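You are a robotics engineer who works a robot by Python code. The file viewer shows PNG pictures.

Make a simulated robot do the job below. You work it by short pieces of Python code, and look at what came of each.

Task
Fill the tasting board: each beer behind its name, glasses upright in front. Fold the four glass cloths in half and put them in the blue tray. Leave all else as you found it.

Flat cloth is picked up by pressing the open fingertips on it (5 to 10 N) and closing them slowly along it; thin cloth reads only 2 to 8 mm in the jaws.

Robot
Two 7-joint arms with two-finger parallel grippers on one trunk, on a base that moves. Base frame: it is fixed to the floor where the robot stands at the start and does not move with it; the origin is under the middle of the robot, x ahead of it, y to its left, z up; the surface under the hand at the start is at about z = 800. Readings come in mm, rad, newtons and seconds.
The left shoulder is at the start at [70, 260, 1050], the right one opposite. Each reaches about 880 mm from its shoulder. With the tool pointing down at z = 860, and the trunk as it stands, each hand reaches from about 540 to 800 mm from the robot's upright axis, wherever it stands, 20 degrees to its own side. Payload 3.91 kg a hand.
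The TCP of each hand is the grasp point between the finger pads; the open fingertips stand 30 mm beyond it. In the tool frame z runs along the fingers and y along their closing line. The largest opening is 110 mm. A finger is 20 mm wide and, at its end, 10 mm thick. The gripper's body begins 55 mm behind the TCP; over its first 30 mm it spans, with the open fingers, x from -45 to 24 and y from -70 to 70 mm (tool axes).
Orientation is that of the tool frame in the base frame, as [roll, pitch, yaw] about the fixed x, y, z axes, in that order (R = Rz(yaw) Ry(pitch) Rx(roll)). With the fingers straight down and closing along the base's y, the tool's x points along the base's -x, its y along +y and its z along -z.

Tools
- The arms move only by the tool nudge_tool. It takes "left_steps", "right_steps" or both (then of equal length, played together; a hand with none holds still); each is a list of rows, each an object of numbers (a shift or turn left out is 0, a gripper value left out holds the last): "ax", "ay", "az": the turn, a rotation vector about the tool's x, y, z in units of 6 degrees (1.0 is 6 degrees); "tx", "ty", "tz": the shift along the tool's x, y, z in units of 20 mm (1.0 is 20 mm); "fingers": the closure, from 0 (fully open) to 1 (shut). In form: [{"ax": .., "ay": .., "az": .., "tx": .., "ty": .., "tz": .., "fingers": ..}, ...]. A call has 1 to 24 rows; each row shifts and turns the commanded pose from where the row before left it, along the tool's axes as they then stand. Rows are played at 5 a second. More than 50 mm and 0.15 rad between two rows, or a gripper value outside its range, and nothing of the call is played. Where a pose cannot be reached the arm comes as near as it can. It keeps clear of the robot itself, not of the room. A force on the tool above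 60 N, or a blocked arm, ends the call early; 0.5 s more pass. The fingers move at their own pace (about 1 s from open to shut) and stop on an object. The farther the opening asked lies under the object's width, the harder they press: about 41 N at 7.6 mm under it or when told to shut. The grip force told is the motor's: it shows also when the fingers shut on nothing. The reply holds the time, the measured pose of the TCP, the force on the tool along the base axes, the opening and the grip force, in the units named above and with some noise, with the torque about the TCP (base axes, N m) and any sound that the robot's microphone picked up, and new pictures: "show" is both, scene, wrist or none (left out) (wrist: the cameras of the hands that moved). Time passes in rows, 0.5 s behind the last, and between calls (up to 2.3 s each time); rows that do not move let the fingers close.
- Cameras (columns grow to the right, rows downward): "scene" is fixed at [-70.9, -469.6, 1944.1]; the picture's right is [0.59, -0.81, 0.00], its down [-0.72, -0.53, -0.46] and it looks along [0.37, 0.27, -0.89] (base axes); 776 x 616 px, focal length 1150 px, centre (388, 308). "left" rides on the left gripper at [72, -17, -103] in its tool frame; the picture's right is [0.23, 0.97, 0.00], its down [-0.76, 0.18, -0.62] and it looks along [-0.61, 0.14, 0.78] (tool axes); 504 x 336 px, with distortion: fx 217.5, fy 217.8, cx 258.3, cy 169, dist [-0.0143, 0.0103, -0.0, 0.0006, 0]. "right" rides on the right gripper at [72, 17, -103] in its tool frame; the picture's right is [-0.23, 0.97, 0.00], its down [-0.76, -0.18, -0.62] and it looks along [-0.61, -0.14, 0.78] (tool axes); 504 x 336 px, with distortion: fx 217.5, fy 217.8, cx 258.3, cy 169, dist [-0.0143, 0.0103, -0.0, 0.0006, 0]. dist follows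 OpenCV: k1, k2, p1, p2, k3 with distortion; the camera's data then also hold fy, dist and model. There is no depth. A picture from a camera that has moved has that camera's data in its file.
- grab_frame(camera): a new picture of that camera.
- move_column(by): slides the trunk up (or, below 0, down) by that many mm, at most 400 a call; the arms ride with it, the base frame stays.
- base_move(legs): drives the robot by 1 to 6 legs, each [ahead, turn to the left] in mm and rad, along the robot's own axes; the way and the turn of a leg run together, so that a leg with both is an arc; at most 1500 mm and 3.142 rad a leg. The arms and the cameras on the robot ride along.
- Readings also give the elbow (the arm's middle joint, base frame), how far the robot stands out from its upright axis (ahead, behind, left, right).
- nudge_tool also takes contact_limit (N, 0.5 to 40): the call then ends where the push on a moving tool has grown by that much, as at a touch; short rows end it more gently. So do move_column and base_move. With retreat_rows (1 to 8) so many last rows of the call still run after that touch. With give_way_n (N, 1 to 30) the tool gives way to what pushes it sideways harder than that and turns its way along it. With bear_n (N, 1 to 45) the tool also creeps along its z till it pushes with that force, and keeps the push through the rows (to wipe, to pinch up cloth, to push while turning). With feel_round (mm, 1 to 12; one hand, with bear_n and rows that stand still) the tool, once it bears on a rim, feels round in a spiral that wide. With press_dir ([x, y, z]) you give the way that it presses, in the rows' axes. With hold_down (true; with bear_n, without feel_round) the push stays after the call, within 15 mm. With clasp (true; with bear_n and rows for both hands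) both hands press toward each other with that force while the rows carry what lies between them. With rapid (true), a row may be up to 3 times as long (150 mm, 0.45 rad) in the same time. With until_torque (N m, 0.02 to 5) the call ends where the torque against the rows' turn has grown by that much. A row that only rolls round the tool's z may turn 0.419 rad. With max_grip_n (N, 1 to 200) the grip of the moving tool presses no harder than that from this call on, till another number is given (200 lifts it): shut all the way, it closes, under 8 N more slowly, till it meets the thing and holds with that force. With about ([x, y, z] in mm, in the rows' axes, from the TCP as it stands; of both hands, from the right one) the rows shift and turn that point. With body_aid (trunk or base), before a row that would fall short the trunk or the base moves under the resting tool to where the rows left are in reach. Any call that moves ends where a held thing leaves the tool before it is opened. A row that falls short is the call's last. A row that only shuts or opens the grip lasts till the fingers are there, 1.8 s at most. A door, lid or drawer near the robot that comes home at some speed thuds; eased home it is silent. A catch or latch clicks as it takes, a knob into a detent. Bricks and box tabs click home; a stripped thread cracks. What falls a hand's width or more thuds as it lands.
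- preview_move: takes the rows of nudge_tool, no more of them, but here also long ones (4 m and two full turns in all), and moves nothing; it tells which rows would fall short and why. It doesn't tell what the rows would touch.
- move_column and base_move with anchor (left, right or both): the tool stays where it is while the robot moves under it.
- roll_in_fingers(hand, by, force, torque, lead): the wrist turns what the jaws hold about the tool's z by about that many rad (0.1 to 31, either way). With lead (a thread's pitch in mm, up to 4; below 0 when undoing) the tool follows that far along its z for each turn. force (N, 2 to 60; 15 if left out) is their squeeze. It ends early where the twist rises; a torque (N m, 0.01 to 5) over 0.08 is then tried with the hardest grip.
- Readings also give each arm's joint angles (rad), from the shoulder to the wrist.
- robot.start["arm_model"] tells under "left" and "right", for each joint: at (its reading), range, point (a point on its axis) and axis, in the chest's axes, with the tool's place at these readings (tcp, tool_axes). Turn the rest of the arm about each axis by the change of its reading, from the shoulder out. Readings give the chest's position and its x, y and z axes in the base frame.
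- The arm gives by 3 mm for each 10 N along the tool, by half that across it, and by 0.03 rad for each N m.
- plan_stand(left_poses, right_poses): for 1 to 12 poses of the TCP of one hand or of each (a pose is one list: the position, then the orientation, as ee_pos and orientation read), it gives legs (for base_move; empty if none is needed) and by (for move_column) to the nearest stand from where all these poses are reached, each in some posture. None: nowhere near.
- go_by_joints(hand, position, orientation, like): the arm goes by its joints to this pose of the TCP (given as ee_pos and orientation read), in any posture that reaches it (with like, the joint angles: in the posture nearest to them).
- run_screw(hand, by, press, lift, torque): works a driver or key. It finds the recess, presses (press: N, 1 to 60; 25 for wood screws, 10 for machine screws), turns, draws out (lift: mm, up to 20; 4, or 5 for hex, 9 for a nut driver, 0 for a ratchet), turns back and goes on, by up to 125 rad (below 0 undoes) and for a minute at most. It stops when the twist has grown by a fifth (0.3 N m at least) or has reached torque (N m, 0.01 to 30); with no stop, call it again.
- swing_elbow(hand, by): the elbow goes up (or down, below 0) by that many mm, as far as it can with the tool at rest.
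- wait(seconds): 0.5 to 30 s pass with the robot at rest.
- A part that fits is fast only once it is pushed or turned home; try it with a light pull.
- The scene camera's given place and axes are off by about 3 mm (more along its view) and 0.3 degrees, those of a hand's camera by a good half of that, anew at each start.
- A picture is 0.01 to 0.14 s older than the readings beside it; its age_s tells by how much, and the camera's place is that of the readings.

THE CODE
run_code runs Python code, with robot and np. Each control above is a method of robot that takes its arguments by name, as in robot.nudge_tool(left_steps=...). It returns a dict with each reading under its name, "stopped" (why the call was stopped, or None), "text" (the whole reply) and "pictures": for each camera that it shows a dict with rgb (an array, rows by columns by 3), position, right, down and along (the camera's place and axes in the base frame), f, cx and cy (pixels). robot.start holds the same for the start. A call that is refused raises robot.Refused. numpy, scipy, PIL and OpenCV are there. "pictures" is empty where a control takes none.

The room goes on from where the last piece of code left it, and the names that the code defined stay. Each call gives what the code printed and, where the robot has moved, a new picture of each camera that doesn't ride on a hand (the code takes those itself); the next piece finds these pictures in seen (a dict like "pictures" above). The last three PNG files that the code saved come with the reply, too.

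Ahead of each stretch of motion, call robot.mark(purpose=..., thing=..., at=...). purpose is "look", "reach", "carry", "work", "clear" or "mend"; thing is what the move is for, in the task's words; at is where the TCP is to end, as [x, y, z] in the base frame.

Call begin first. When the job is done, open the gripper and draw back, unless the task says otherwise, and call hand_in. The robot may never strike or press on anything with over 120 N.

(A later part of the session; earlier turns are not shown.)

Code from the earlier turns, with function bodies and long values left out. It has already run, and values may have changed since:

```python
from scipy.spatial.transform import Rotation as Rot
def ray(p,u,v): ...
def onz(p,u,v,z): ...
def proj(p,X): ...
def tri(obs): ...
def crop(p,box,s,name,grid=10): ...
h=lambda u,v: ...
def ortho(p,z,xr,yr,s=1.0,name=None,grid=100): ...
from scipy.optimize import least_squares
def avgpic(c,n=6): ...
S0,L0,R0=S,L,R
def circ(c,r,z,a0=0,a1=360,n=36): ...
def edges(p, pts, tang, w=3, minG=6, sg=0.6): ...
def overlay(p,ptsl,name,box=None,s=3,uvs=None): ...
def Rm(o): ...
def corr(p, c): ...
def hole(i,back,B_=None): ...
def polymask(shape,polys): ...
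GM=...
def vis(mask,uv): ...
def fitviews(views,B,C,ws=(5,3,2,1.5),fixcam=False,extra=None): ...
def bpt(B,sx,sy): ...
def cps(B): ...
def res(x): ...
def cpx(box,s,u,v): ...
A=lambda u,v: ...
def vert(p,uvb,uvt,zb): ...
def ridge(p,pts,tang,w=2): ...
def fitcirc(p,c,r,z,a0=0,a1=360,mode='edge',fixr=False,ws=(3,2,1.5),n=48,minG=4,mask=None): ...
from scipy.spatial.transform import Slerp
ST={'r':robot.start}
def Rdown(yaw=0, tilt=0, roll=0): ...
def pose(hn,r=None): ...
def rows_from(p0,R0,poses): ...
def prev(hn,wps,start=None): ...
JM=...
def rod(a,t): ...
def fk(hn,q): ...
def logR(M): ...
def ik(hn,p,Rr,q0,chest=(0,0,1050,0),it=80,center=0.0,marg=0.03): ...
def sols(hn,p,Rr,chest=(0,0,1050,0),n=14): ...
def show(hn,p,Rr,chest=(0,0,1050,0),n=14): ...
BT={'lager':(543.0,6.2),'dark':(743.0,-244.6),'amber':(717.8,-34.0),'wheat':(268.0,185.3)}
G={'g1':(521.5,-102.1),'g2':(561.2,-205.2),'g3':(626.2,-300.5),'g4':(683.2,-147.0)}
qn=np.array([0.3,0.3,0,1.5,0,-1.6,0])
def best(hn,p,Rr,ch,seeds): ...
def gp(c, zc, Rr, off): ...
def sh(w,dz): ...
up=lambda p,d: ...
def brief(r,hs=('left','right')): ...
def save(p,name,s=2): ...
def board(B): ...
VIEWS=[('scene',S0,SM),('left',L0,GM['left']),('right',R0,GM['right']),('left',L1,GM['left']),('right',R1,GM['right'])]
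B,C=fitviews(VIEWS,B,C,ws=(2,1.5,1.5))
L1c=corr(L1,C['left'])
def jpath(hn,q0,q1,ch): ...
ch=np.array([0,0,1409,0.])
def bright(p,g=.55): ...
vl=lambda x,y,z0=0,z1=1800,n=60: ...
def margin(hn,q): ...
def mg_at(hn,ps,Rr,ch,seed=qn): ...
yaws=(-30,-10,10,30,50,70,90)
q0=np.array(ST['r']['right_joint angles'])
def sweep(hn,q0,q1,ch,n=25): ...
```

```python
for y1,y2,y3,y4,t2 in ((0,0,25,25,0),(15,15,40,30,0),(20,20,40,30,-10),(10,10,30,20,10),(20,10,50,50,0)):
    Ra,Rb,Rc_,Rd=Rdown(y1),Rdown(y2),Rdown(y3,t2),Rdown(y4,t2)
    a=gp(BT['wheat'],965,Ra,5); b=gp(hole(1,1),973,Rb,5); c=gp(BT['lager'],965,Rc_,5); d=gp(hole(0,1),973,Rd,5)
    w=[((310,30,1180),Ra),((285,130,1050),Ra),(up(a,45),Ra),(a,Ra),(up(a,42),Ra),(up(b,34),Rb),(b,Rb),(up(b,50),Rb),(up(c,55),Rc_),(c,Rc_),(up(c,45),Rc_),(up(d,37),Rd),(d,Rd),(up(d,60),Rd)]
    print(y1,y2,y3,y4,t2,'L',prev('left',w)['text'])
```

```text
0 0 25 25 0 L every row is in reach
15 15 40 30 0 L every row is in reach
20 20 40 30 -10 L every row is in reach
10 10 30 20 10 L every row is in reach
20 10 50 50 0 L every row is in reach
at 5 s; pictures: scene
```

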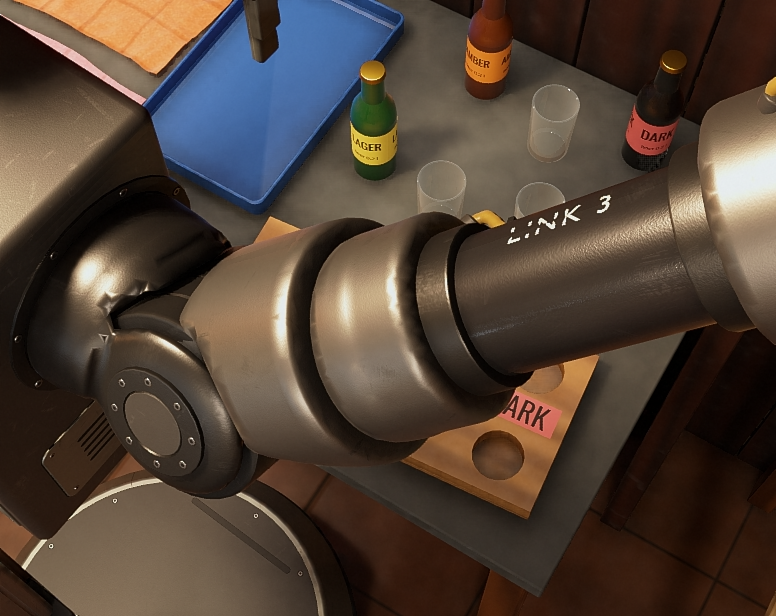

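```python
def fo(w): return 1-w/110.
def dense(wps,blend=40):
    # wps: list of (p,R[,blend]); returns dense poses with rounded corners, and param u (waypoint index)
    Ps=[np.array(w[0],float) for w in wps]; n=len(Ps)
    Ls=[max(np.linalg.norm(Ps[i+1]-Ps[i]),1e-6) for i in range(n-1)]
    pts=[Ps[0]];us=[0.]
    for i in range(1,n):
        if i<n-1:
            b=wps[i][2] if len(wps[i])>2 else blend
            b0=min(b,Ls[i-1]*(.5 if i>1 else .95)); b1=min(b,Ls[i]*(.5 if i<n-2 else .95))
            A_=Ps[i]+(Ps[i-1]-Ps[i])*b0/Ls[i-1]; B_=Ps[i]+(Ps[i+1]-Ps[i])*b1/Ls[i]; ua=i-b0/Ls[i-1]; ub=i+b1/Ls[i]
        else: A_=Ps[i]; ua=i
        p0,u0=pts[-1],us[-1]
        for t in np.linspace(0,1,30)[1:]: pts.append(p0+(A_-p0)*t); us.append(u0+(ua-u0)*t)
        if i<n-1:
            for t in np.linspace(0,1,20)[1:]:
                pts.append((1-t)**2*A_+2*t*(1-t)*Ps[i]+t*t*B_); us.append((1-t)**2*ua+2*t*(1-t)*i+t*t*ub)
    sl=Slerp(np.arange(n),Rot.from_matrix([w[1] for w in wps])); us=np.clip(us,0,n-1)
    return np.array(pts),sl,us
def timed(wps,v=40,acc=12,w=.11,blend=40,n=None):
    pts,sl,us=dense(wps,blend); Rs=sl(us)
    ds=np.maximum(np.linalg.norm(np.diff(pts,axis=0),axis=1),(Rs[:-1].inv()*Rs[1:]).magnitude()*v/w)+1e-9
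    s=np.append(0,np.cumsum(ds)); T=s[-1]
    ss=np.linspace(0,T,400); vv=np.minimum(v,np.sqrt(2*acc*np.minimum(ss,T-ss)+4)); tt=np.append(0,np.cumsum(np.diff(ss)/(.5*(vv[1:]+vv[:-1]))))
    N=n or max(1,int(np.ceil(tt[-1]))); sk=np.interp(np.linspace(0,tt[-1],N+1)[1:],tt,ss)
    P_=np.stack([np.interp(sk,s,pts[:,k]) for k in range(3)],1); U=np.interp(sk,s,us)
    return [(p,Rr) for p,Rr in zip(P_,sl(U).as_matrix())],U
CMD={}
def cur(hn):
    p,Rr=pose(hn)
    if hn in CMD and np.linalg.norm(CMD[hn][0]-p)<2.5 and np.linalg.norm(logR(CMD[hn][1].T@Rr))<.025: return CMD[hn]
    return p,Rr
def plan(hn,wps,f=None,fat=0.,**k):
    p0,R0=cur(hn); ps,U=timed([(p0,R0)]+list(wps),**k)
    return [(p,Rr,(f if (f is not None and i>=fat*len(ps)) else None)) for i,(p,Rr) in enumerate(ps)]
def play(seqs,check=True,show='none',**k):
    # seqs: {hand: [(p,R,f)]}
    n=max(len(s) for s in seqs.values()); seqs={hn:s+[(s[-1][0],s[-1][1],None)]*(n-len(s)) for hn,s in seqs.items()}
    assert n<=24,n
    kw={hn+'_steps':rows_from(*cur(hn),s) for hn,s in seqs.items()}
    if check:
        t=robot.preview_move(**kw)['text']
        if 'every row is in reach' not in t: print('NOT PLAYED:',t); raise RuntimeError('reach')
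    r=robot.nudge_tool(show=show,**kw,**k)
    for hn,s in seqs.items():
        if r['stopped']: CMD.pop(hn,None)
        else: CMD[hn]=(s[-1][0],s[-1][1])
    brief(r,tuple(seqs))
    for hn,s in seqs.items():
        p,Rr=pose(hn); print('   err',hn,p-s[-1][0],np.round(logR(Rr@s[-1][1].T),3).tolist(),'rows',n)
    return r
def cam(c,n=3): 
    p=avgpic(c,n); return p,corr(p,C[c])
Sc=corr(S0,C['scene'])
for n,c in BT.items():
    va=np.degrees(np.arctan2(-469.6-c[1],-70.9-c[0])); print(n,fitcirc(Sc,c,25.7,800.5,va-80,va+80,fixr=True),fitcirc(L1c,c,13.3,972.5,fixr=True,ws=(1.5,1.5)))
Ra=Rdown(10); a=gp(BT['wheat'],965,Ra,5)
robot.mark(purpose='reach',thing='wheat beer',at=a.tolist())
r=play({'left':plan('left',[((305,50,1160),Rdown(5),120),((268,185,1035),Ra,45),(a,Ra)],f=fo(60),fat=.2)})
p,pc=cam('left'); 
def bot(c,z0=800.5): return [circ(c,25.7,z0),circ(c,26,z0+33.5),circ(c,26,z0+90),circ(c,13.4,z0+172)]
overlay(pc,bot(BT['wheat']),'a.png',s=2)
```

```text
lager (array([543.6,   6. ,  25.7]), 48, 0.1) (array([542.2,   6.4,  13.3]), 48, 0.28)
dark (array([ 744. , -244.8,   25.7]), 48, 0.1) (array([ 746.7, -239.7,   13.3]), 12, 0.07)
amber (array([718.9, -33.8,  25.7]), 48, 0.08) (array([717.8, -34. ,  13.3]), 0, 0.0)
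wheat (array([268.9, 185.8,  25.7]), 45, 0.1) (array([267.7, 185.8,  13.3]), 41, 0.1)
NOT PLAYED: left hand would fall short: row 10 (row 10: joint 3, 4 at its end (1 is at the shoulder); short by 13.0 mm and 0.0 rad; another posture of the arm reaches the last pose; with body_aid the robot looks for a place from which the rows are in reach)
Traceback (most recent call last):
  File "code20", line 60, in <module>
    r=play({'left':plan('left',[((305,50,1160),Rdown(5),120),((268,185,1035),Ra,45),(a,Ra)],f=fo(60),fat=.2)})
  File "code20", line 44, in play
    if 'every row is in reach' not in t: print('NOT PLAYED:',t); raise RuntimeError('reach')
                                                                 ^^^^^^^^^^^^^^^^^^^^^^^^^^^
RuntimeError: reach
at 5 s; pictures: scene
```

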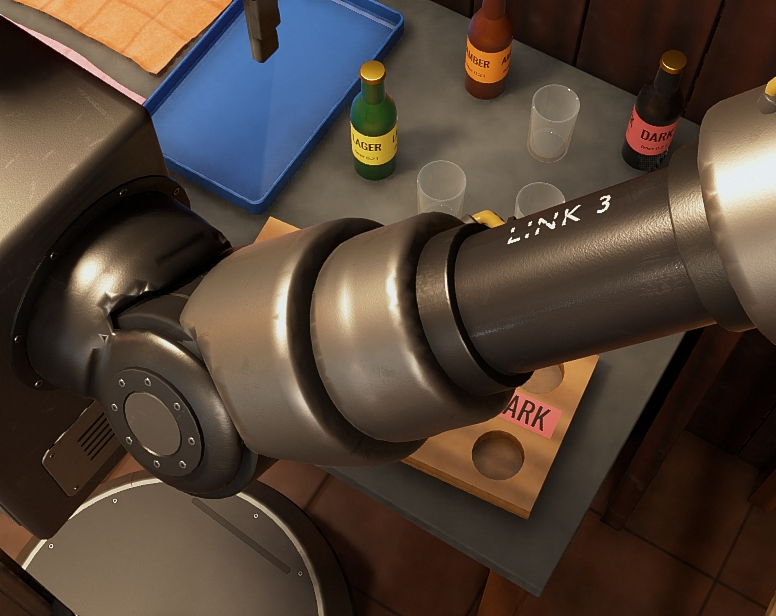

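```python
BT={'lager':(543.0,6.1),'dark':(743.5,-244.8),'amber':(718.3,-33.9),'wheat':(268.3,185.7)}
Ra=Rdown(10); a=gp(BT['wheat'],965,Ra,5)
robot.mark(purpose='reach',thing='wheat beer',at=a.tolist())
r=play({'left':plan('left',[((330,70,1160),Rdown(5),120),((298,191,1045),Ra,45),(up(a,32),Ra,20),(a,Ra)],f=fo(60),fat=.2)})
p,pc=cam('left'); 
def bot(c,z0=800.5): return [circ(c,25.7,z0),circ(c,26,z0+33.5),circ(c,26,z0+90),circ(c,13.4,z0+172)]
overlay(pc,bot(BT['wheat']),'a.png',s=2)
```

```text
t 8.3 stopped None | chest [0.2, -0.3, 1409.8] | base [-1.3, 1.2, 0.0]
  left [268.2, 186.0, 970.8] [3.14, -0.004, -2.972] F [0.1, -0.2, 0.1] w 60.0 g 0.0 q [1.34, 0.31, -2.21, 2.36, -1.2, -0.64, -2.55]
  ! left joints allow a turn about the tool's z of: [0.349, -5.585]
   err left [-0.1  0.3  0.8] [0.001, 0.004, -0.005] rows 14
at 8 s; pictures: scene, a.png
```

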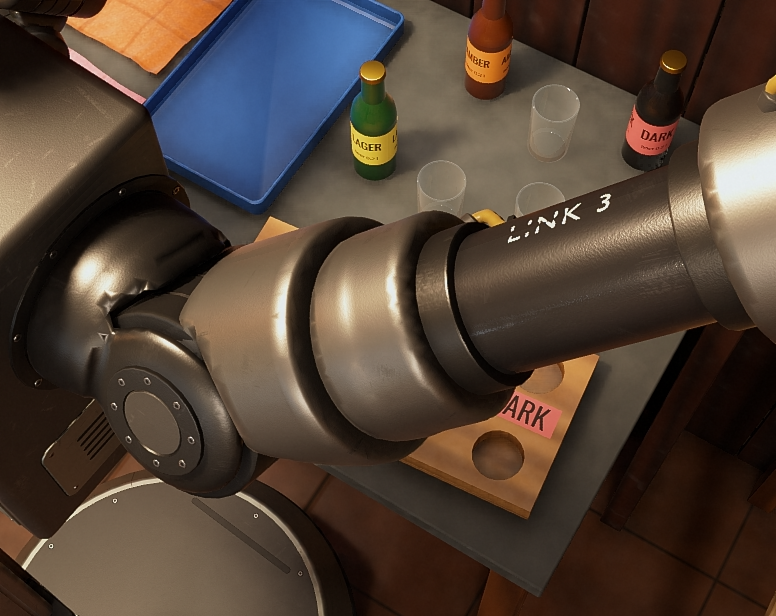

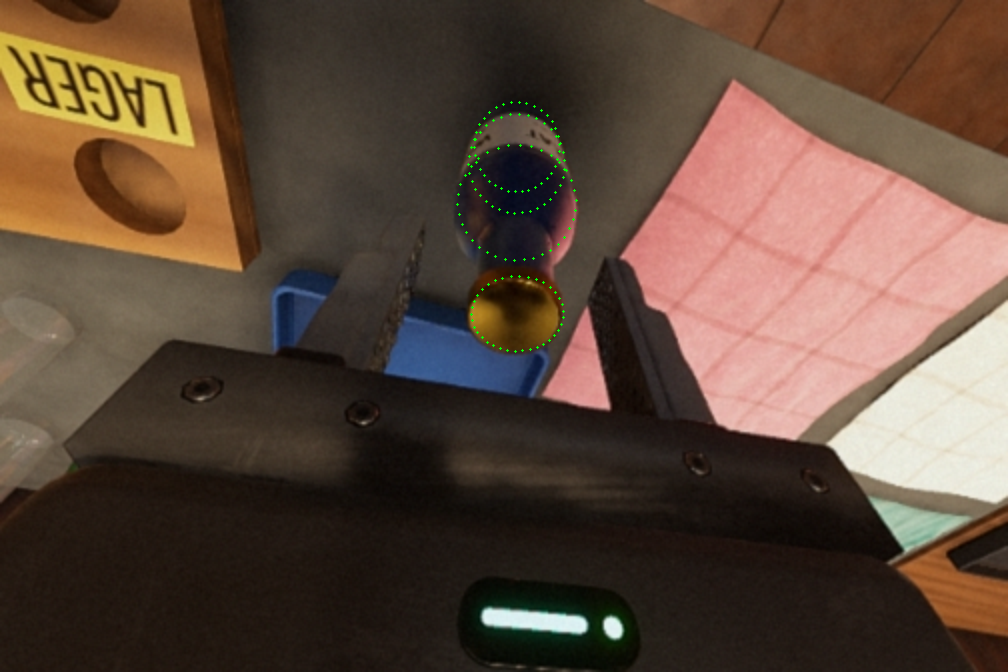

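```python
VIEWS.append(('left',p,GM['left']))
def hold(hn,f,n=1): c=cur(hn); return [(c[0],c[1],f)]*n
robot.mark(purpose='reach',thing='wheat beer',at=a.tolist())
r=play({'left':hold('left',1.0,1)},max_grip_n=35)
if 20<r['left_gripper_width']<30:
    Rb=Rdown(10); b=gp(hole(1,1),973,Rb,5)
    robot.mark(purpose='carry',thing='wheat beer',at=b.tolist())
    r=play({'left':plan('left',[(up(a,44),Ra,30),(up(b,42),Rb,30),(up(b,28),Rb)],v=32,acc=7)})
    p,pc=cam('left'); t,Rt=pose('left')
    overlay(pc,bot(t[:2],t[2]-170.2)+[board(B)[0]],'a.png',(100,0,420,200),4)
```

```text
t 10.1 stopped None | chest [0.1, 0.2, 1409.8] | base [-1.3, 1.2, 0.0]
  left [268.6, 185.8, 970.5] [-3.14, -0.002, -2.964] F [-0.4, 0.2, 0.9] w 28.1 g 31.7 q [1.34, 0.31, -2.2, 2.36, -1.19, -0.64, -2.54]
  ! left joints allow a turn about the tool's z of: [0.349, -5.585]
   err left [0.3 0.1 0.5] [-0.002, 0.002, 0.003] rows 1
t 13.8 stopped None | chest [0.5, -0.4, 1409.9] | base [-1.3, 1.2, 0.0]
  left [384.3, -109.6, 1006.7] [3.142, -0.002, -2.964] F [-0.4, 0.1, -3.0] w 28.1 g 31.8 q [1.48, -0.35, -2.0, 1.46, -1.17, -0.04, -2.72]
  ! left joints allow a turn about the tool's z of: [0.349, -5.76]
   err left [ 0.  -0.8  0.7] [-0.001, 0.002, 0.003] rows 16
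at 14 s; pictures: scene, a.png
```

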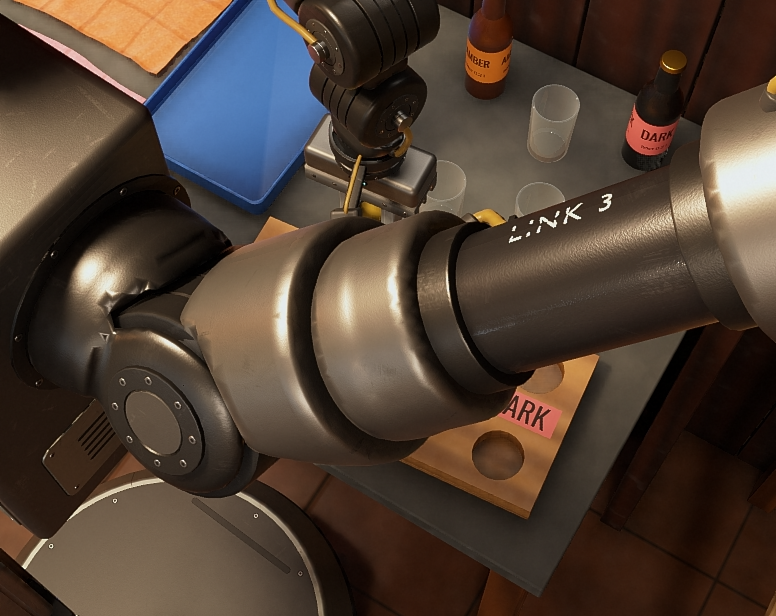

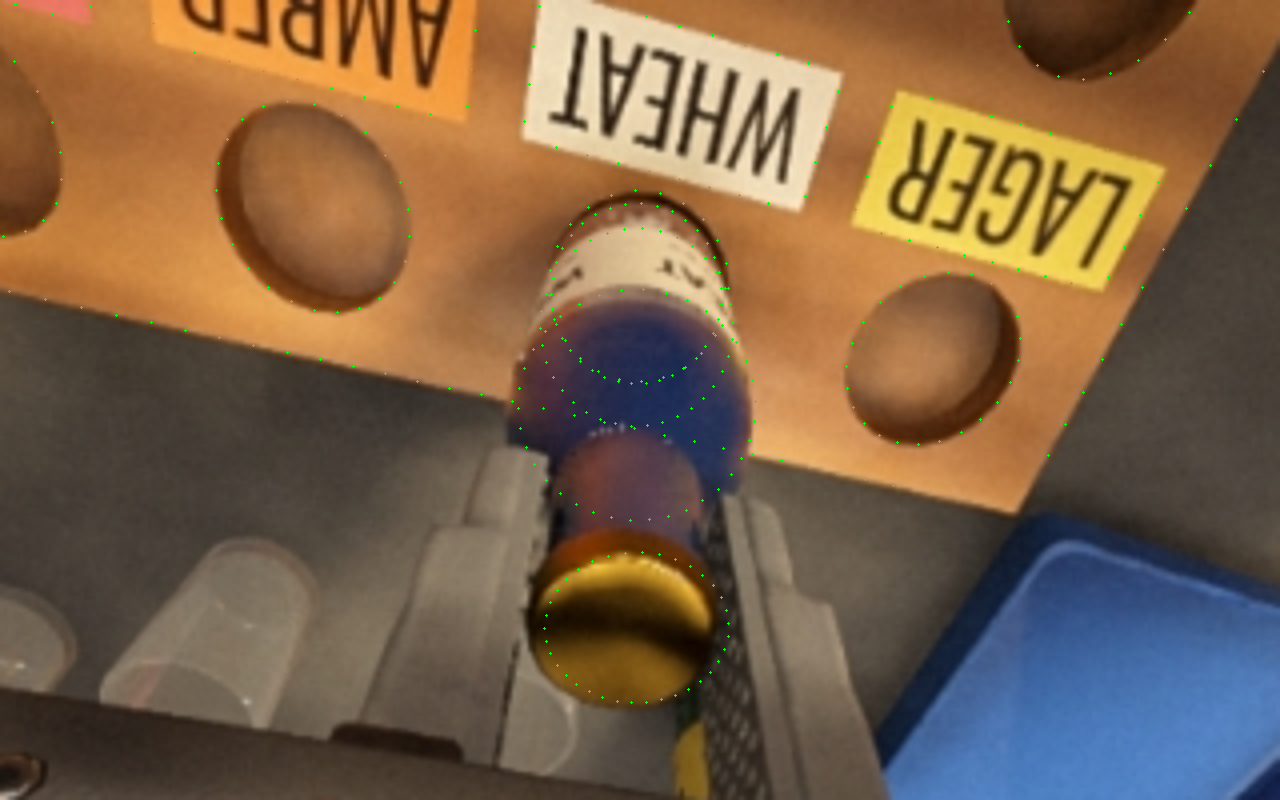

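```python
VIEWS.append(('left',p,GM['left']|polymask((336,504),[[(225,40),(290,40),(330,336),(170,336)]])))
def boardshift(pc,mask,B_=None):
    B_=B if B_ is None else B_; x=np.zeros(3)
    for w in (3,2,1.5):
        pts,tg,ids=board(B_); uv,nn,ok=edges(pc,pts+x,tg,w=w); ok&=vis(mask,uv)&((pts-pc['position'])@pc['along']>30)
        s=least_squares(lambda x:np.append(((proj(pc,pts+x)-uv)*nn).sum(1)[ok],x[2]*.3),x,loss='cauchy',f_scale=.3); x=s.x
    return x,int(ok.sum()),round(float(np.median(abs(s.fun))),2)
MB=polymask((336,504),[[(222,35),(295,35),(335,336),(170,336)]])
def botcheck(hn,pc,c,z0):
    va=np.degrees(np.arctan2(pc['position'][1]-c[1],pc['position'][0]-c[0]))
    for nm,r_,z,sp in (('foot',25.7,z0,55),('label lo',26.2,z0+33.5,60),('label hi',26.2,z0+90,65)):
        print(nm,fitcirc(pc,c,r_,z,va-sp,va+sp,fixr=True,ws=(2,1.5),n=24))
    print('cap',fitcirc(pc,c,13.3,z0+172,va+90,va+270,fixr=True,ws=(3,1.5),n=24))
print(boardshift(pc,GM['left']|MB),hole(1,1),t)
botcheck('left',pc,t[:2],t[2]-170.2)
crop(pc,(215,30,305,130),10,'a.png')
```

```text
(array([ 0.2, -0. , -0.1]), 159, 0.1) [ 384.3 -108.8  827.8] [ 384.3 -109.6 1006.7]
foot (array([ 384.2, -110. ,   25.7]), 21, 0.02)
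label lo (array([ 384. , -110.7,   26.2]), 21, 0.11)
label hi (array([ 384.4, -111.3,   26.2]), 23, 0.11)
cap (array([ 384.3, -109.3,   13.3]), 10, 0.19)
at 14 s; pictures: a.png
```

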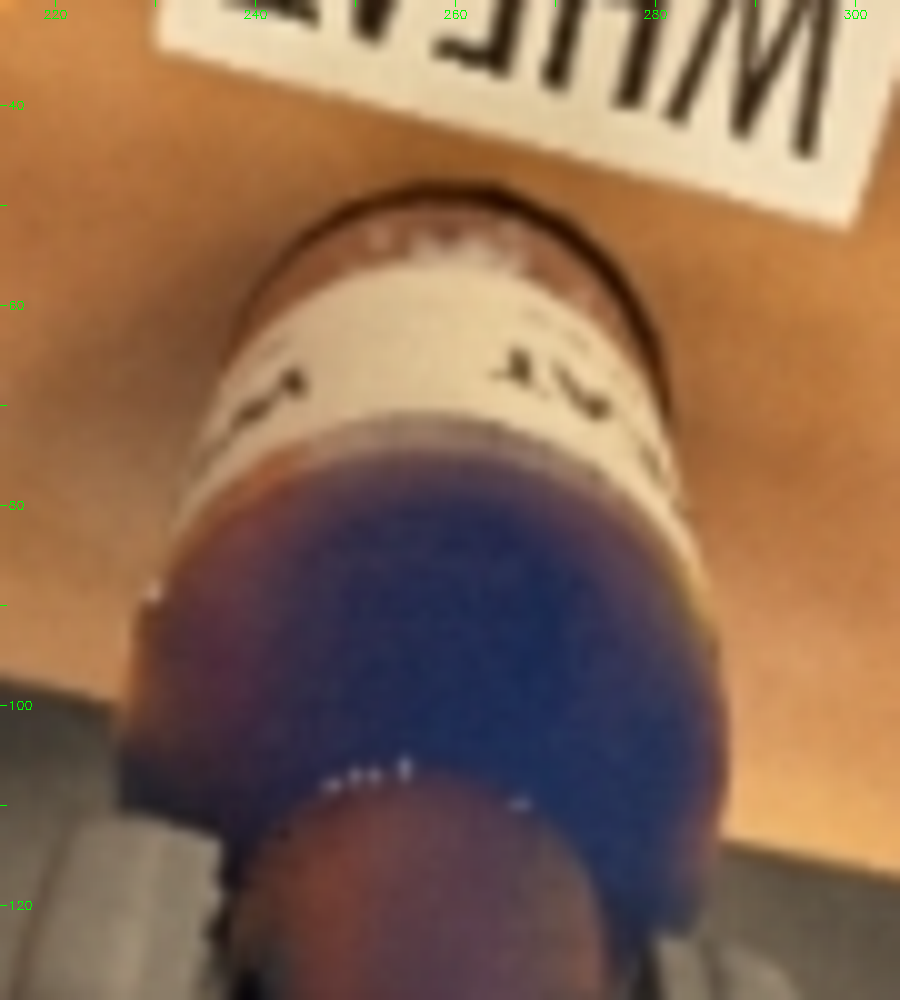

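```python
b2=b+[0.3,1.2,0]
robot.mark(purpose='carry',thing='wheat beer',at=b2.tolist())
r=play({'left':[(up(b2,23),Rb,None)]+[(up(b2,z),Rb,None) for z in (18,13,9,5,2,0,-2,-3.5)]},contact_limit=4)
```

```text
t 16.3 stopped stopped in row 9 (left hand): the force on the tool changed by as much as was asked; the commanded pose now lies on the row's line, as far along as the tool got | chest [0.7, -0.6, 1409.9] | base [-1.3, 1.2, 0.0]
  left [385.4, -108.2, 978.3] [3.14, -0.002, -2.964] F [-0.2, 0.1, -2.0] w 28.1 g 32.2 q [1.43, -0.36, -2.05, 1.4, -1.13, -0.06, -2.76]
  ! left joints allow a turn about the tool's z of: [0.349, -5.934]
  ! stopped in row 9 (left hand): the force on the tool changed by as much as was asked; the commanded pose now lies on the row's line, as far along as the tool got
   err left [ 0.8 -0.6  3.8] [0.001, 0.002, 0.003] rows 9
at 16 s; pictures: scene
```

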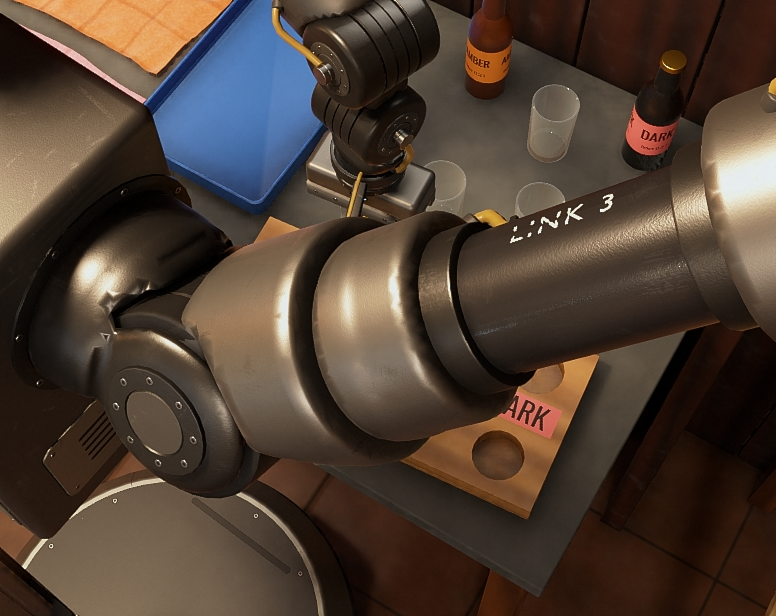

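```python
def seq_after(hn,pre,wps,**k):
    ps,U=timed([(pre[-1][0],pre[-1][1])]+list(wps),**k); return pre+[(p,Rr,None) for p,Rr in ps]
Rc_=Rdown(35); c=gp(BT['lager'],965,Rc_,5); t,Rt=cur('left')
robot.mark(purpose='clear',thing='wheat beer',at=t.tolist())
r=play({'left':hold('left',fo(60))})
robot.mark(purpose='reach',thing='lager beer',at=c.tolist())
r=play({'left':plan('left',[(up(t,58),Rt,30),(up(c,62),Rc_,35),(c,Rc_)],v=38,acc=10)})
p,pc=cam('left'); overlay(pc,bot(BT['lager'])+bot(hole(1,1),808),'a.png',s=2)
botcheck('left',pc,BT['lager'],800.5)
```

```text
t 17.1 stopped None | chest [0.2, -0.4, 1409.9] | base [-1.3, 1.2, 0.0]
  left [384.8, -107.6, 978.2] [-3.142, -0.002, -2.964] F [-0.3, -0.1, 0.0] w 60.0 g 0.1 q [1.43, -0.36, -2.05, 1.4, -1.13, -0.06, -2.76]
  ! left joints allow a turn about the tool's z of: [0.349, -5.934]
   err left [-0.6  0.6 -0.1] [-0.001, -0.0, 0.0] rows 1
t 20.0 stopped None | chest [0.2, -0.5, 1409.9] | base [-1.3, 1.2, 0.0]
  left [542.9, 5.8, 970.2] [-3.136, 0.0, -2.536] F [-0.6, 0.4, 0.1] w 60.0 g 0.0 q [1.44, -0.12, -2.07, 1.1, -1.07, 0.09, -2.83]
  ! left joints allow a turn about the tool's z of: [0.524, -6.109]
   err left [-0.1 -0.3  0.2] [-0.005, -0.003, -0.005] rows 12
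foot (array([543.8,   5.1,  25.7]), 15, 0.02)
label lo (array([543.5,   5.2,  26.2]), 24, 0.11)
label hi (array([543.7,   5.2,  26.2]), 22, 0.07)
cap (array([544.5,   6.6,  13.3]), 24, 0.16)
at 20 s; pictures: scene, a.png
```

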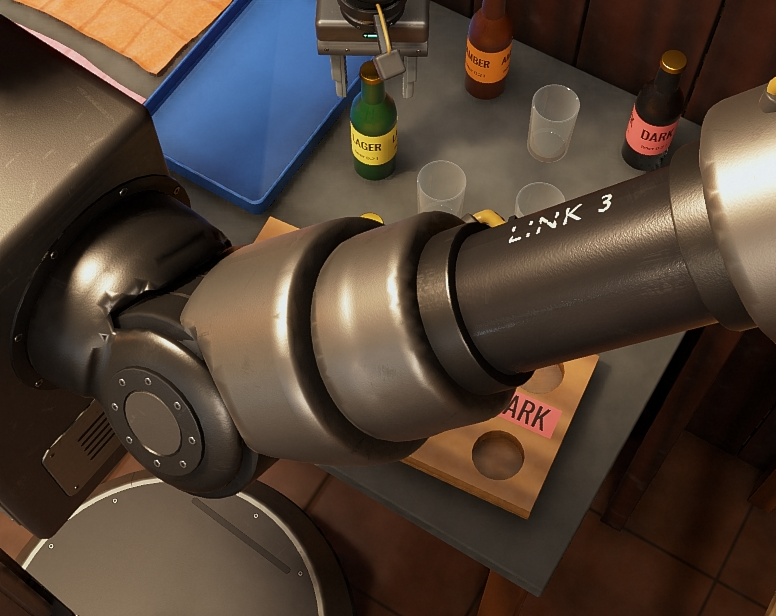

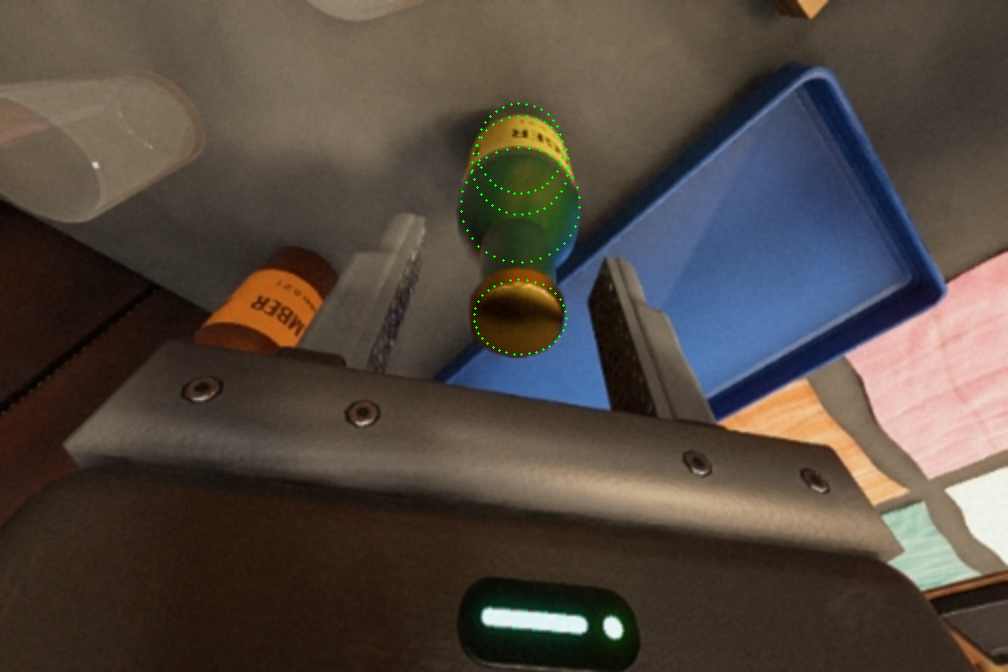

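```python
Lt=p
robot.mark(purpose='reach',thing='lager beer',at=c.tolist())
r=play({'left':hold('left',1.0,1)},max_grip_n=35)
if 20<r['left_gripper_width']<31:
    Rd=Rdown(25); d=gp(hole(0,1),973,Rd,5)+[0,0.8,0]
    robot.mark(purpose='carry',thing='lager beer',at=d.tolist())
    r=play({'left':plan('left',[(up(c,46),Rc_,30),(up(d,42),Rd,25),(up(d,28),Rd)],v=32,acc=7)})
    p,pc=cam('left'); t,Rt=pose('left')
    print(boardshift(pc,GM['left']|MB),hole(0,1),t); botcheck('left',pc,t[:2],t[2]-170.2)
    overlay(pc,bot(t[:2],t[2]-170.2)+[board(B)[0]],'a.png',(100,0,420,200),4)
```

```text
t 21.6 stopped None | chest [0.1, -0.2, 1409.9] | base [-1.3, 1.2, 0.0]
  left [542.7, 5.5, 970.1] [-3.138, 0.0, -2.536] F [-0.7, 0.4, 1.0] w 28.1 g 32.0 q [1.44, -0.12, -2.08, 1.1, -1.07, 0.09, -2.83]
  ! left joints allow a turn about the tool's z of: [0.524, -6.109]
   err left [-0.3 -0.6  0.1] [-0.003, -0.002, -0.005] rows 1
t 24.2 stopped None | chest [0.6, -0.3, 1409.9] | base [-1.3, 1.2, 0.0]
  left [366.3, -11.2, 1005.2] [3.14, 0.0, -2.709] F [-0.4, 0.2, -3.2] w 28.1 g 32.2 q [1.47, -0.1, -1.98, 1.83, -1.21, -0.2, -2.37]
  ! left joints allow a turn about the tool's z of: [0.698, -5.411]
   err left [-0.5  0.4 -0.8] [0.001, 0.001, -0.004] rows 11
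(array([ 0.7, -0.1,  0.2]), 56, 0.08) [366.8 -12.4 827.8] [ 366.3  -11.2 1005.2]
foot (array([365.5,  -9.1,  25.7]), 21, 0.48)
label lo (array([367.4, -11.2,  26.2]), 23, 0.15)
label hi (array([368.1, -12.1,  26.2]), 20, 0.14)
cap (array([365.9, -11.2,  13.3]), 7, 0.15)
at 24 s; pictures: scene, a.png
```

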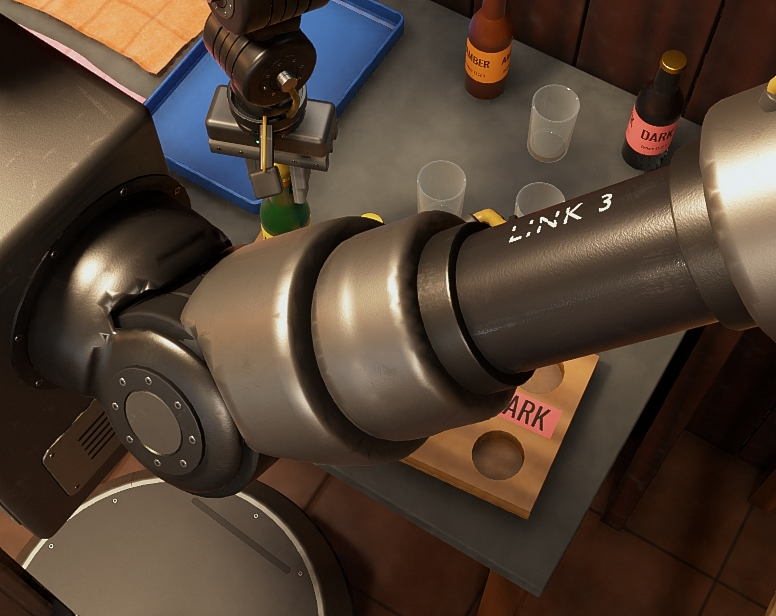

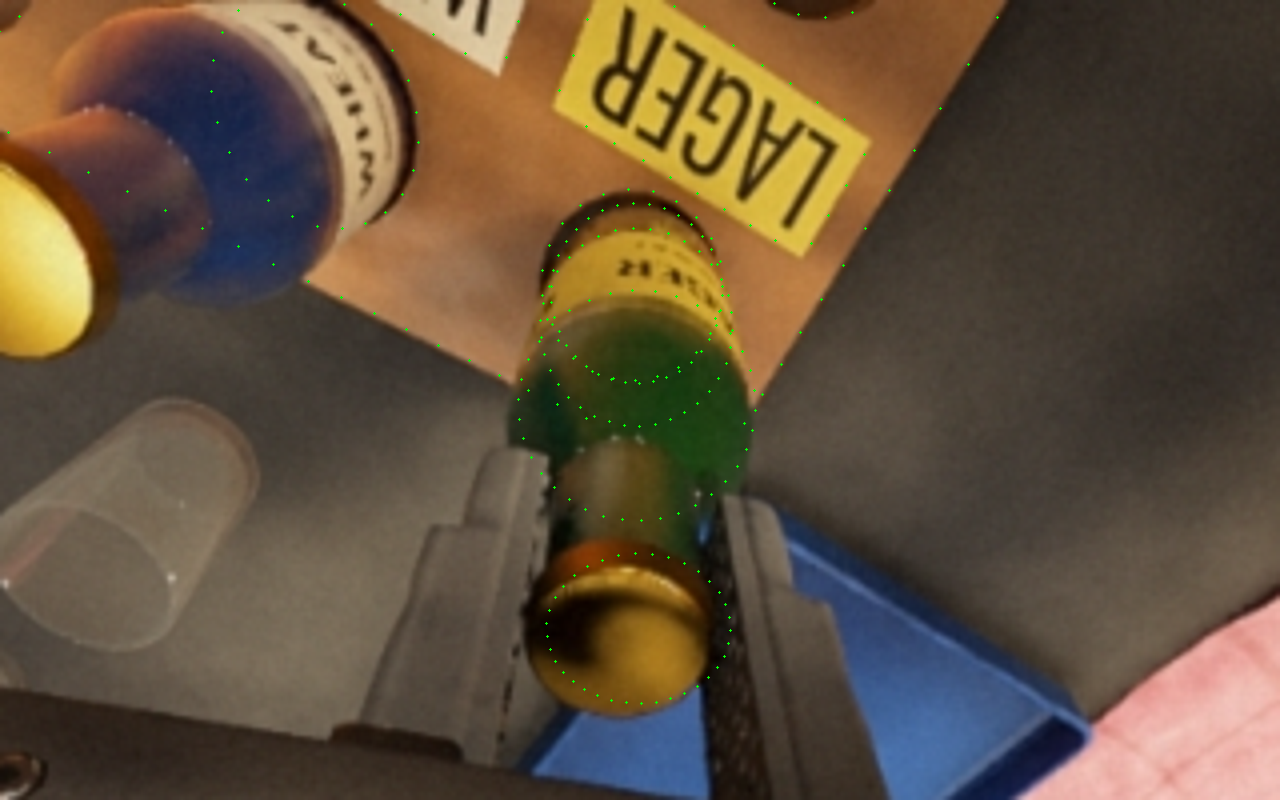

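```python
def lower(hn,tgt,Rr,zs=(23,18,13,9,5,2,0,-2,-3.5),lim=4):
    r=play({hn:[(up(tgt,z),Rr,None) for z in zs]},contact_limit=lim)
    dz=r[hn+'_ee_pos'][2]-tgt[2]; print('height over the seat',round(dz,1)); return dz
d2=d+[0.3,-1.4,0]
robot.mark(purpose='carry',thing='lager beer',at=d2.tolist())
dz=lower('left',d2,Rd)
if dz<2.5:
    t,Rt=cur('left'); park=np.array([420,70,1090.])
    robot.mark(purpose='clear',thing='lager beer',at=park.tolist())
    r=play({'left':hold('left',fo(80))})
    r=play({'left':plan('left',[(up(t,70),Rt,35),(park,Rdown(25))],v=38,acc=10)})
    p,pc=cam('left'); save(p,'a.png')
```

```text
t 26.6 stopped stopped in row 9 (left hand): the force on the tool changed by as much as was asked; the commanded pose now lies on the row's line, as far along as the tool got | chest [0.6, -0.4, 1409.9] | base [-1.3, 1.2, 0.0]
  left [367.7, -12.9, 978.2] [3.14, 0.0, -2.709] F [-0.3, 0.6, -3.3] w 28.1 g 32.1 q [1.42, -0.12, -2.02, 1.76, -1.17, -0.23, -2.42]
  ! left joints allow a turn about the tool's z of: [0.698, -5.411]
  ! stopped in row 9 (left hand): the force on the tool changed by as much as was asked; the commanded pose now lies on the row's line, as far along as the tool got
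   err left [0.6 0.1 3.7] [0.001, 0.001, -0.004] rows 9
height over the seat 0.2
t 27.5 stopped None | chest [0.2, -0.4, 1409.9] | base [-1.3, 1.2, 0.0]
  left [367.4, -12.8, 977.8] [-3.138, 0.002, -2.709] F [-0.4, 0.4, 0.3] w 79.5 g 0.0 q [1.41, -0.11, -2.02, 1.76, -1.17, -0.24, -2.42]
  ! left joints allow a turn about the tool's z of: [0.698, -5.411]
   err left [-0.3  0.1 -0.4] [-0.004, -0.004, -0.0] rows 1
t 29.6 stopped None | chest [0.3, -0.0, 1412.7] | base [-1.3, 1.2, 0.0]
  left [418.8, 70.9, 1089.9] [-3.138, 0.002, -2.709] F [-0.3, 0.1, 0.0] w 79.5 g 0.0 q [1.69, 0.14, -1.96, 2.0, -1.18, -0.04, -2.46]
  ! left joints allow a turn about the tool's z of: [0.524, -5.411]
   err left [-1.2  0.9 -0.1] [-0.002, -0.003, -0.004] rows 8
at 30 s; pictures: scene, a.png
```

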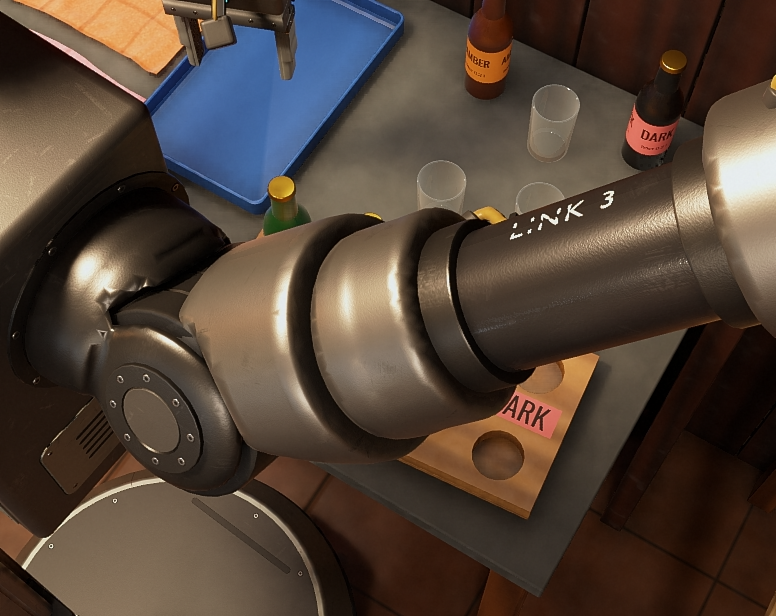

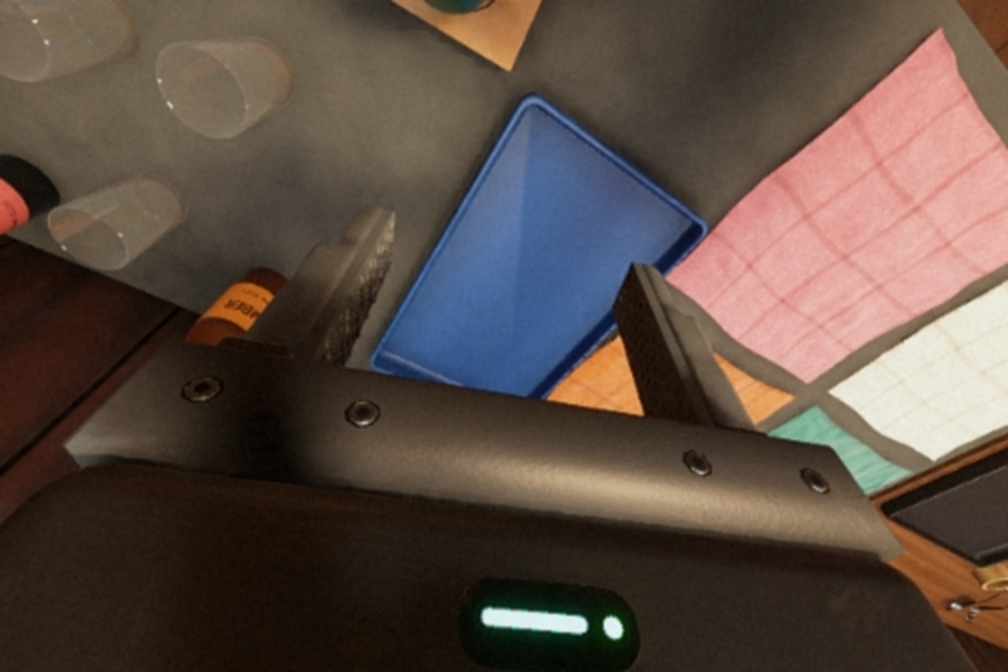

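```python
Lpark=p
qu=np.array([1.4,0.1,-2.0,1.5,-1.1,0,2.3]); ch=np.array([0,0,1410,0.])
yaws=(-50,-30,-10,10,30)
for nm,c,zc,ups in (('amber',BT['amber'],965,(0,100)),('b2',hole(2,1),973,(0,45)),('dark',BT['dark'],965,(0,100)),('b3',hole(3,1),973,(0,45)),('g3',G['g3'],870,(0,100)),('g4',G['g4'],870,(0,100)),('over',(400,-250),1070,(0,)),('f2',hole(2,0),878,(0,100,190)),('f3',hole(3,0),878,(0,100,190))):
    print(nm,yaws)
    for tilt in ((20,28) if zc in(965,973) else (0,15,25)):
        print('  ',tilt,*[[round(mg_at('right',[up(gp(c,zc,Rdown(y,tilt),5),u) for u in ups],Rdown(y,tilt),ch,sd)[0],2) for y in yaws] for sd in (qu,qn)])
q0=np.array(ST['r']['right_joint angles'])
for sd in (qu,qn):
  for p_,yaw,tilt in (((400,-150,1150),0,20),((450,-200,1150),0,20),((500,-150,1150),0,25),((400,-200,1200),0,50),((420,-150,1150),20,50),((380,-250,1130),10,50)):
    Ra=Rdown(yaw,tilt); q,e,er,pts=ik('right',p_,Ra,sd,ch,center=.3); print(p_,np.round(q,2).tolist(),round(e),sweep('right',q0,q,ch))
```

```text
amber (-50, -30, -10, 10, 30)
   20 [-0.98, -0.38, -0.14, 0.07, 0.17] [-0.29, -0.06, 0.16, 0.21, 0.21]
   28 [-0.23, 0.12, 0.27, 0.36, 0.39] [-0.24, 0.11, 0.23, 0.28, 0.29]
b2 (-50, -30, -10, 10, 30)
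   20 [-0.32, -1.0, -0.55, -0.09, 0.22] [-0.32, -0.09, 0.06, 0.1, 0.05]
   28 [-0.32, -0.99, -0.57, -0.08, 0.18] [-0.32, 0.01, 0.18, 0.16, 0.18]
dark (-50, -30, -10, 10, 30)
   20 [-0.39, 0.01, 0.22, 0.35, 0.39] [0.38, 0.42, 0.44, 0.43, 0.42]
   28 [0.44, 0.56, 0.33, 0.41, 0.49] [0.4, 0.45, 0.48, 0.46, 0.43]
b3 (-50, -30, -10, 10, 30)
   20 [-1.05, -0.6, -0.12, 0.26, 0.3] [-0.12, 0.05, 0.1, 0.07, -0.05]
   28 [-1.04, -0.62, -0.15, 0.22, 0.27] [-0.03, 0.17, 0.2, 0.22, 0.03]
g3 (-50, -30, -10, 10, 30)
   0 [0.15, 0.2, 0.25, 0.29, 0.32] [0.2, 0.2, 0.2, 0.2, 0.2]
   15 [0.06, 0.17, 0.29, 0.38, 0.44] [0.3, 0.35, 0.38, 0.37, 0.33]
   25 [0.37, 0.15, 0.34, 0.49, 0.56] [0.37, 0.47, 0.52, 0.4, 0.29]
g4 (-50, -30, -10, 10, 30)
   0 [-0.96, -0.37, -0.46, -0.46, -0.39] [-0.22, -0.23, -0.23, -0.23, -0.23]
   15 [-0.53, -0.12, 0.04, 0.27, 0.3] [-0.05, 0.29, 0.33, 0.35, 0.35]
   25 [0.18, 0.41, 0.51, 0.46, 0.51] [0.18, 0.34, 0.4, 0.43, 0.42]
over (-50, -30, -10, 10, 30)
   0 [-1.35, -0.85, -0.36, 0.07, 0.28] [-0.93, -0.93, -0.94, -0.93, -0.93]
   15 [-1.5, -1.04, -0.54, 0.01, 0.14] [-0.61, -0.3, -0.21, -0.2, -0.44]
   25 [-1.5, -1.09, -0.5, -0.01, 0.08] [-0.42, -0.07, 0.01, 0.02, -0.02]
f2 (-50, -30, -10, 10, 30)
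   0 [-1.59, -1.25, -0.86, -0.34, -0.15] [-0.67, -0.67, -0.67, -0.67, -0.67]
   15 [-0.64, -1.32, -0.98, -0.66, -0.44] [-0.58, -0.5, -0.5, -0.5, -0.5]
   25 [-0.6, -0.5, -0.57, -0.62, -0.56] [-0.6, -0.5, -0.57, -0.62, -0.55]
f3 (-50, -30, -10, 10, 30)
   0 [-1.16, -0.74, -0.33, 0.02, 0.02] [-0.62, -0.62, -0.62, -0.62, -0.62]
   15 [-1.26, -0.86, -0.38, -0.27, -0.17] [-0.39, -0.37, -0.37, -0.37, -0.42]
   25 [-0.37, -0.42, -0.52, -0.4, -0.23] [-0.37, -0.42, -0.46, -0.4, -0.37]
(400, -150, 1150) [1.45, 0.65, -1.52, 2.26, -1.44, -0.35, 2.97] 67 {'dev': 209, 'zmin': 1084, 'wzmin': 1032, 'part': 132, 'ymin': -636, 'eymin': -639}
(450, -200, 1150) [1.55, 0.69, -1.59, 2.21, -1.44, -0.33, 2.97] 37 {'dev': 209, 'zmin': 1091, 'wzmin': 1041, 'part': 132, 'ymin': -641, 'eymin': -639}
(500, -150, 1150) [1.53, 0.51, -1.59, 2.03, -1.44, -0.43, 2.97] 33 {'dev': 225, 'zmin': 1070, 'wzmin': 1019, 'part': 132, 'ymin': -650, 'eymin': -639}
(400, -200, 1200) [1.97, 0.52, -2.54, 2.48, -0.56, -1.16, 2.97] 85 {'dev': 220, 'zmin': 1064, 'wzmin': 1009, 'part': 132, 'ymin': -649, 'eymin': -639}
(420, -150, 1150) [1.88, 0.24, -2.54, 2.48, -0.56, -1.28, 2.97] 29 {'dev': 230, 'zmin': 1041, 'wzmin': 983, 'part': 132, 'ymin': -643, 'eymin': -639}
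(380, -250, 1130) [0.38, 1.07, -1.12, 2.48, 0.15, -1.21, 1.1] 58 {'dev': 145, 'zmin': 1089, 'wzmin': 1070, 'part': 115, 'ymin': -605, 'eymin': -639}
(400, -150, 1150) [-0.02, -0.37, 0.04, 2.48, -0.61, -1.98, 0.35] 49 {'dev': 202, 'zmin': 1046, 'wzmin': 1017, 'part': 120, 'ymin': -602, 'eymin': -638}
(450, -200, 1150) [0.16, -0.37, 0.23, 2.35, -0.59, -1.98, 0.19] 46 {'dev': 180, 'zmin': 1079, 'wzmin': 1049, 'part': 66, 'ymin': -612, 'eymin': -638}
(500, -150, 1150) [0.35, 0.05, -0.39, 2.17, 0.02, -1.98, 0.37] 29 {'dev': 204, 'zmin': 1085, 'wzmin': 1057, 'part': 15, 'ymin': -630, 'eymin': -638}
(400, -200, 1200) [0.47, 0.43, -0.78, 2.48, 0.0, -1.98, 0.86] 70 {'dev': 167, 'zmin': 1139, 'wzmin': 1116, 'part': 63, 'ymin': -612, 'eymin': -638}
(420, -150, 1150) [-0.05, -0.31, -0.09, 2.48, 0.0, -1.64, -0.42] 27 {'dev': 168, 'zmin': 1092, 'wzmin': 1059, 'part': 67, 'ymin': -578, 'eymin': -638}
(380, -250, 1130) [-0.03, -0.37, 0.17, 2.48, 0.64, -1.63, -1.15] 61 {'dev': 123, 'zmin': 1089, 'wzmin': 1060, 'part': 45, 'ymin': -565, 'eymin': -638}
at 30 s; pictures: none, as the robot has not moved
```

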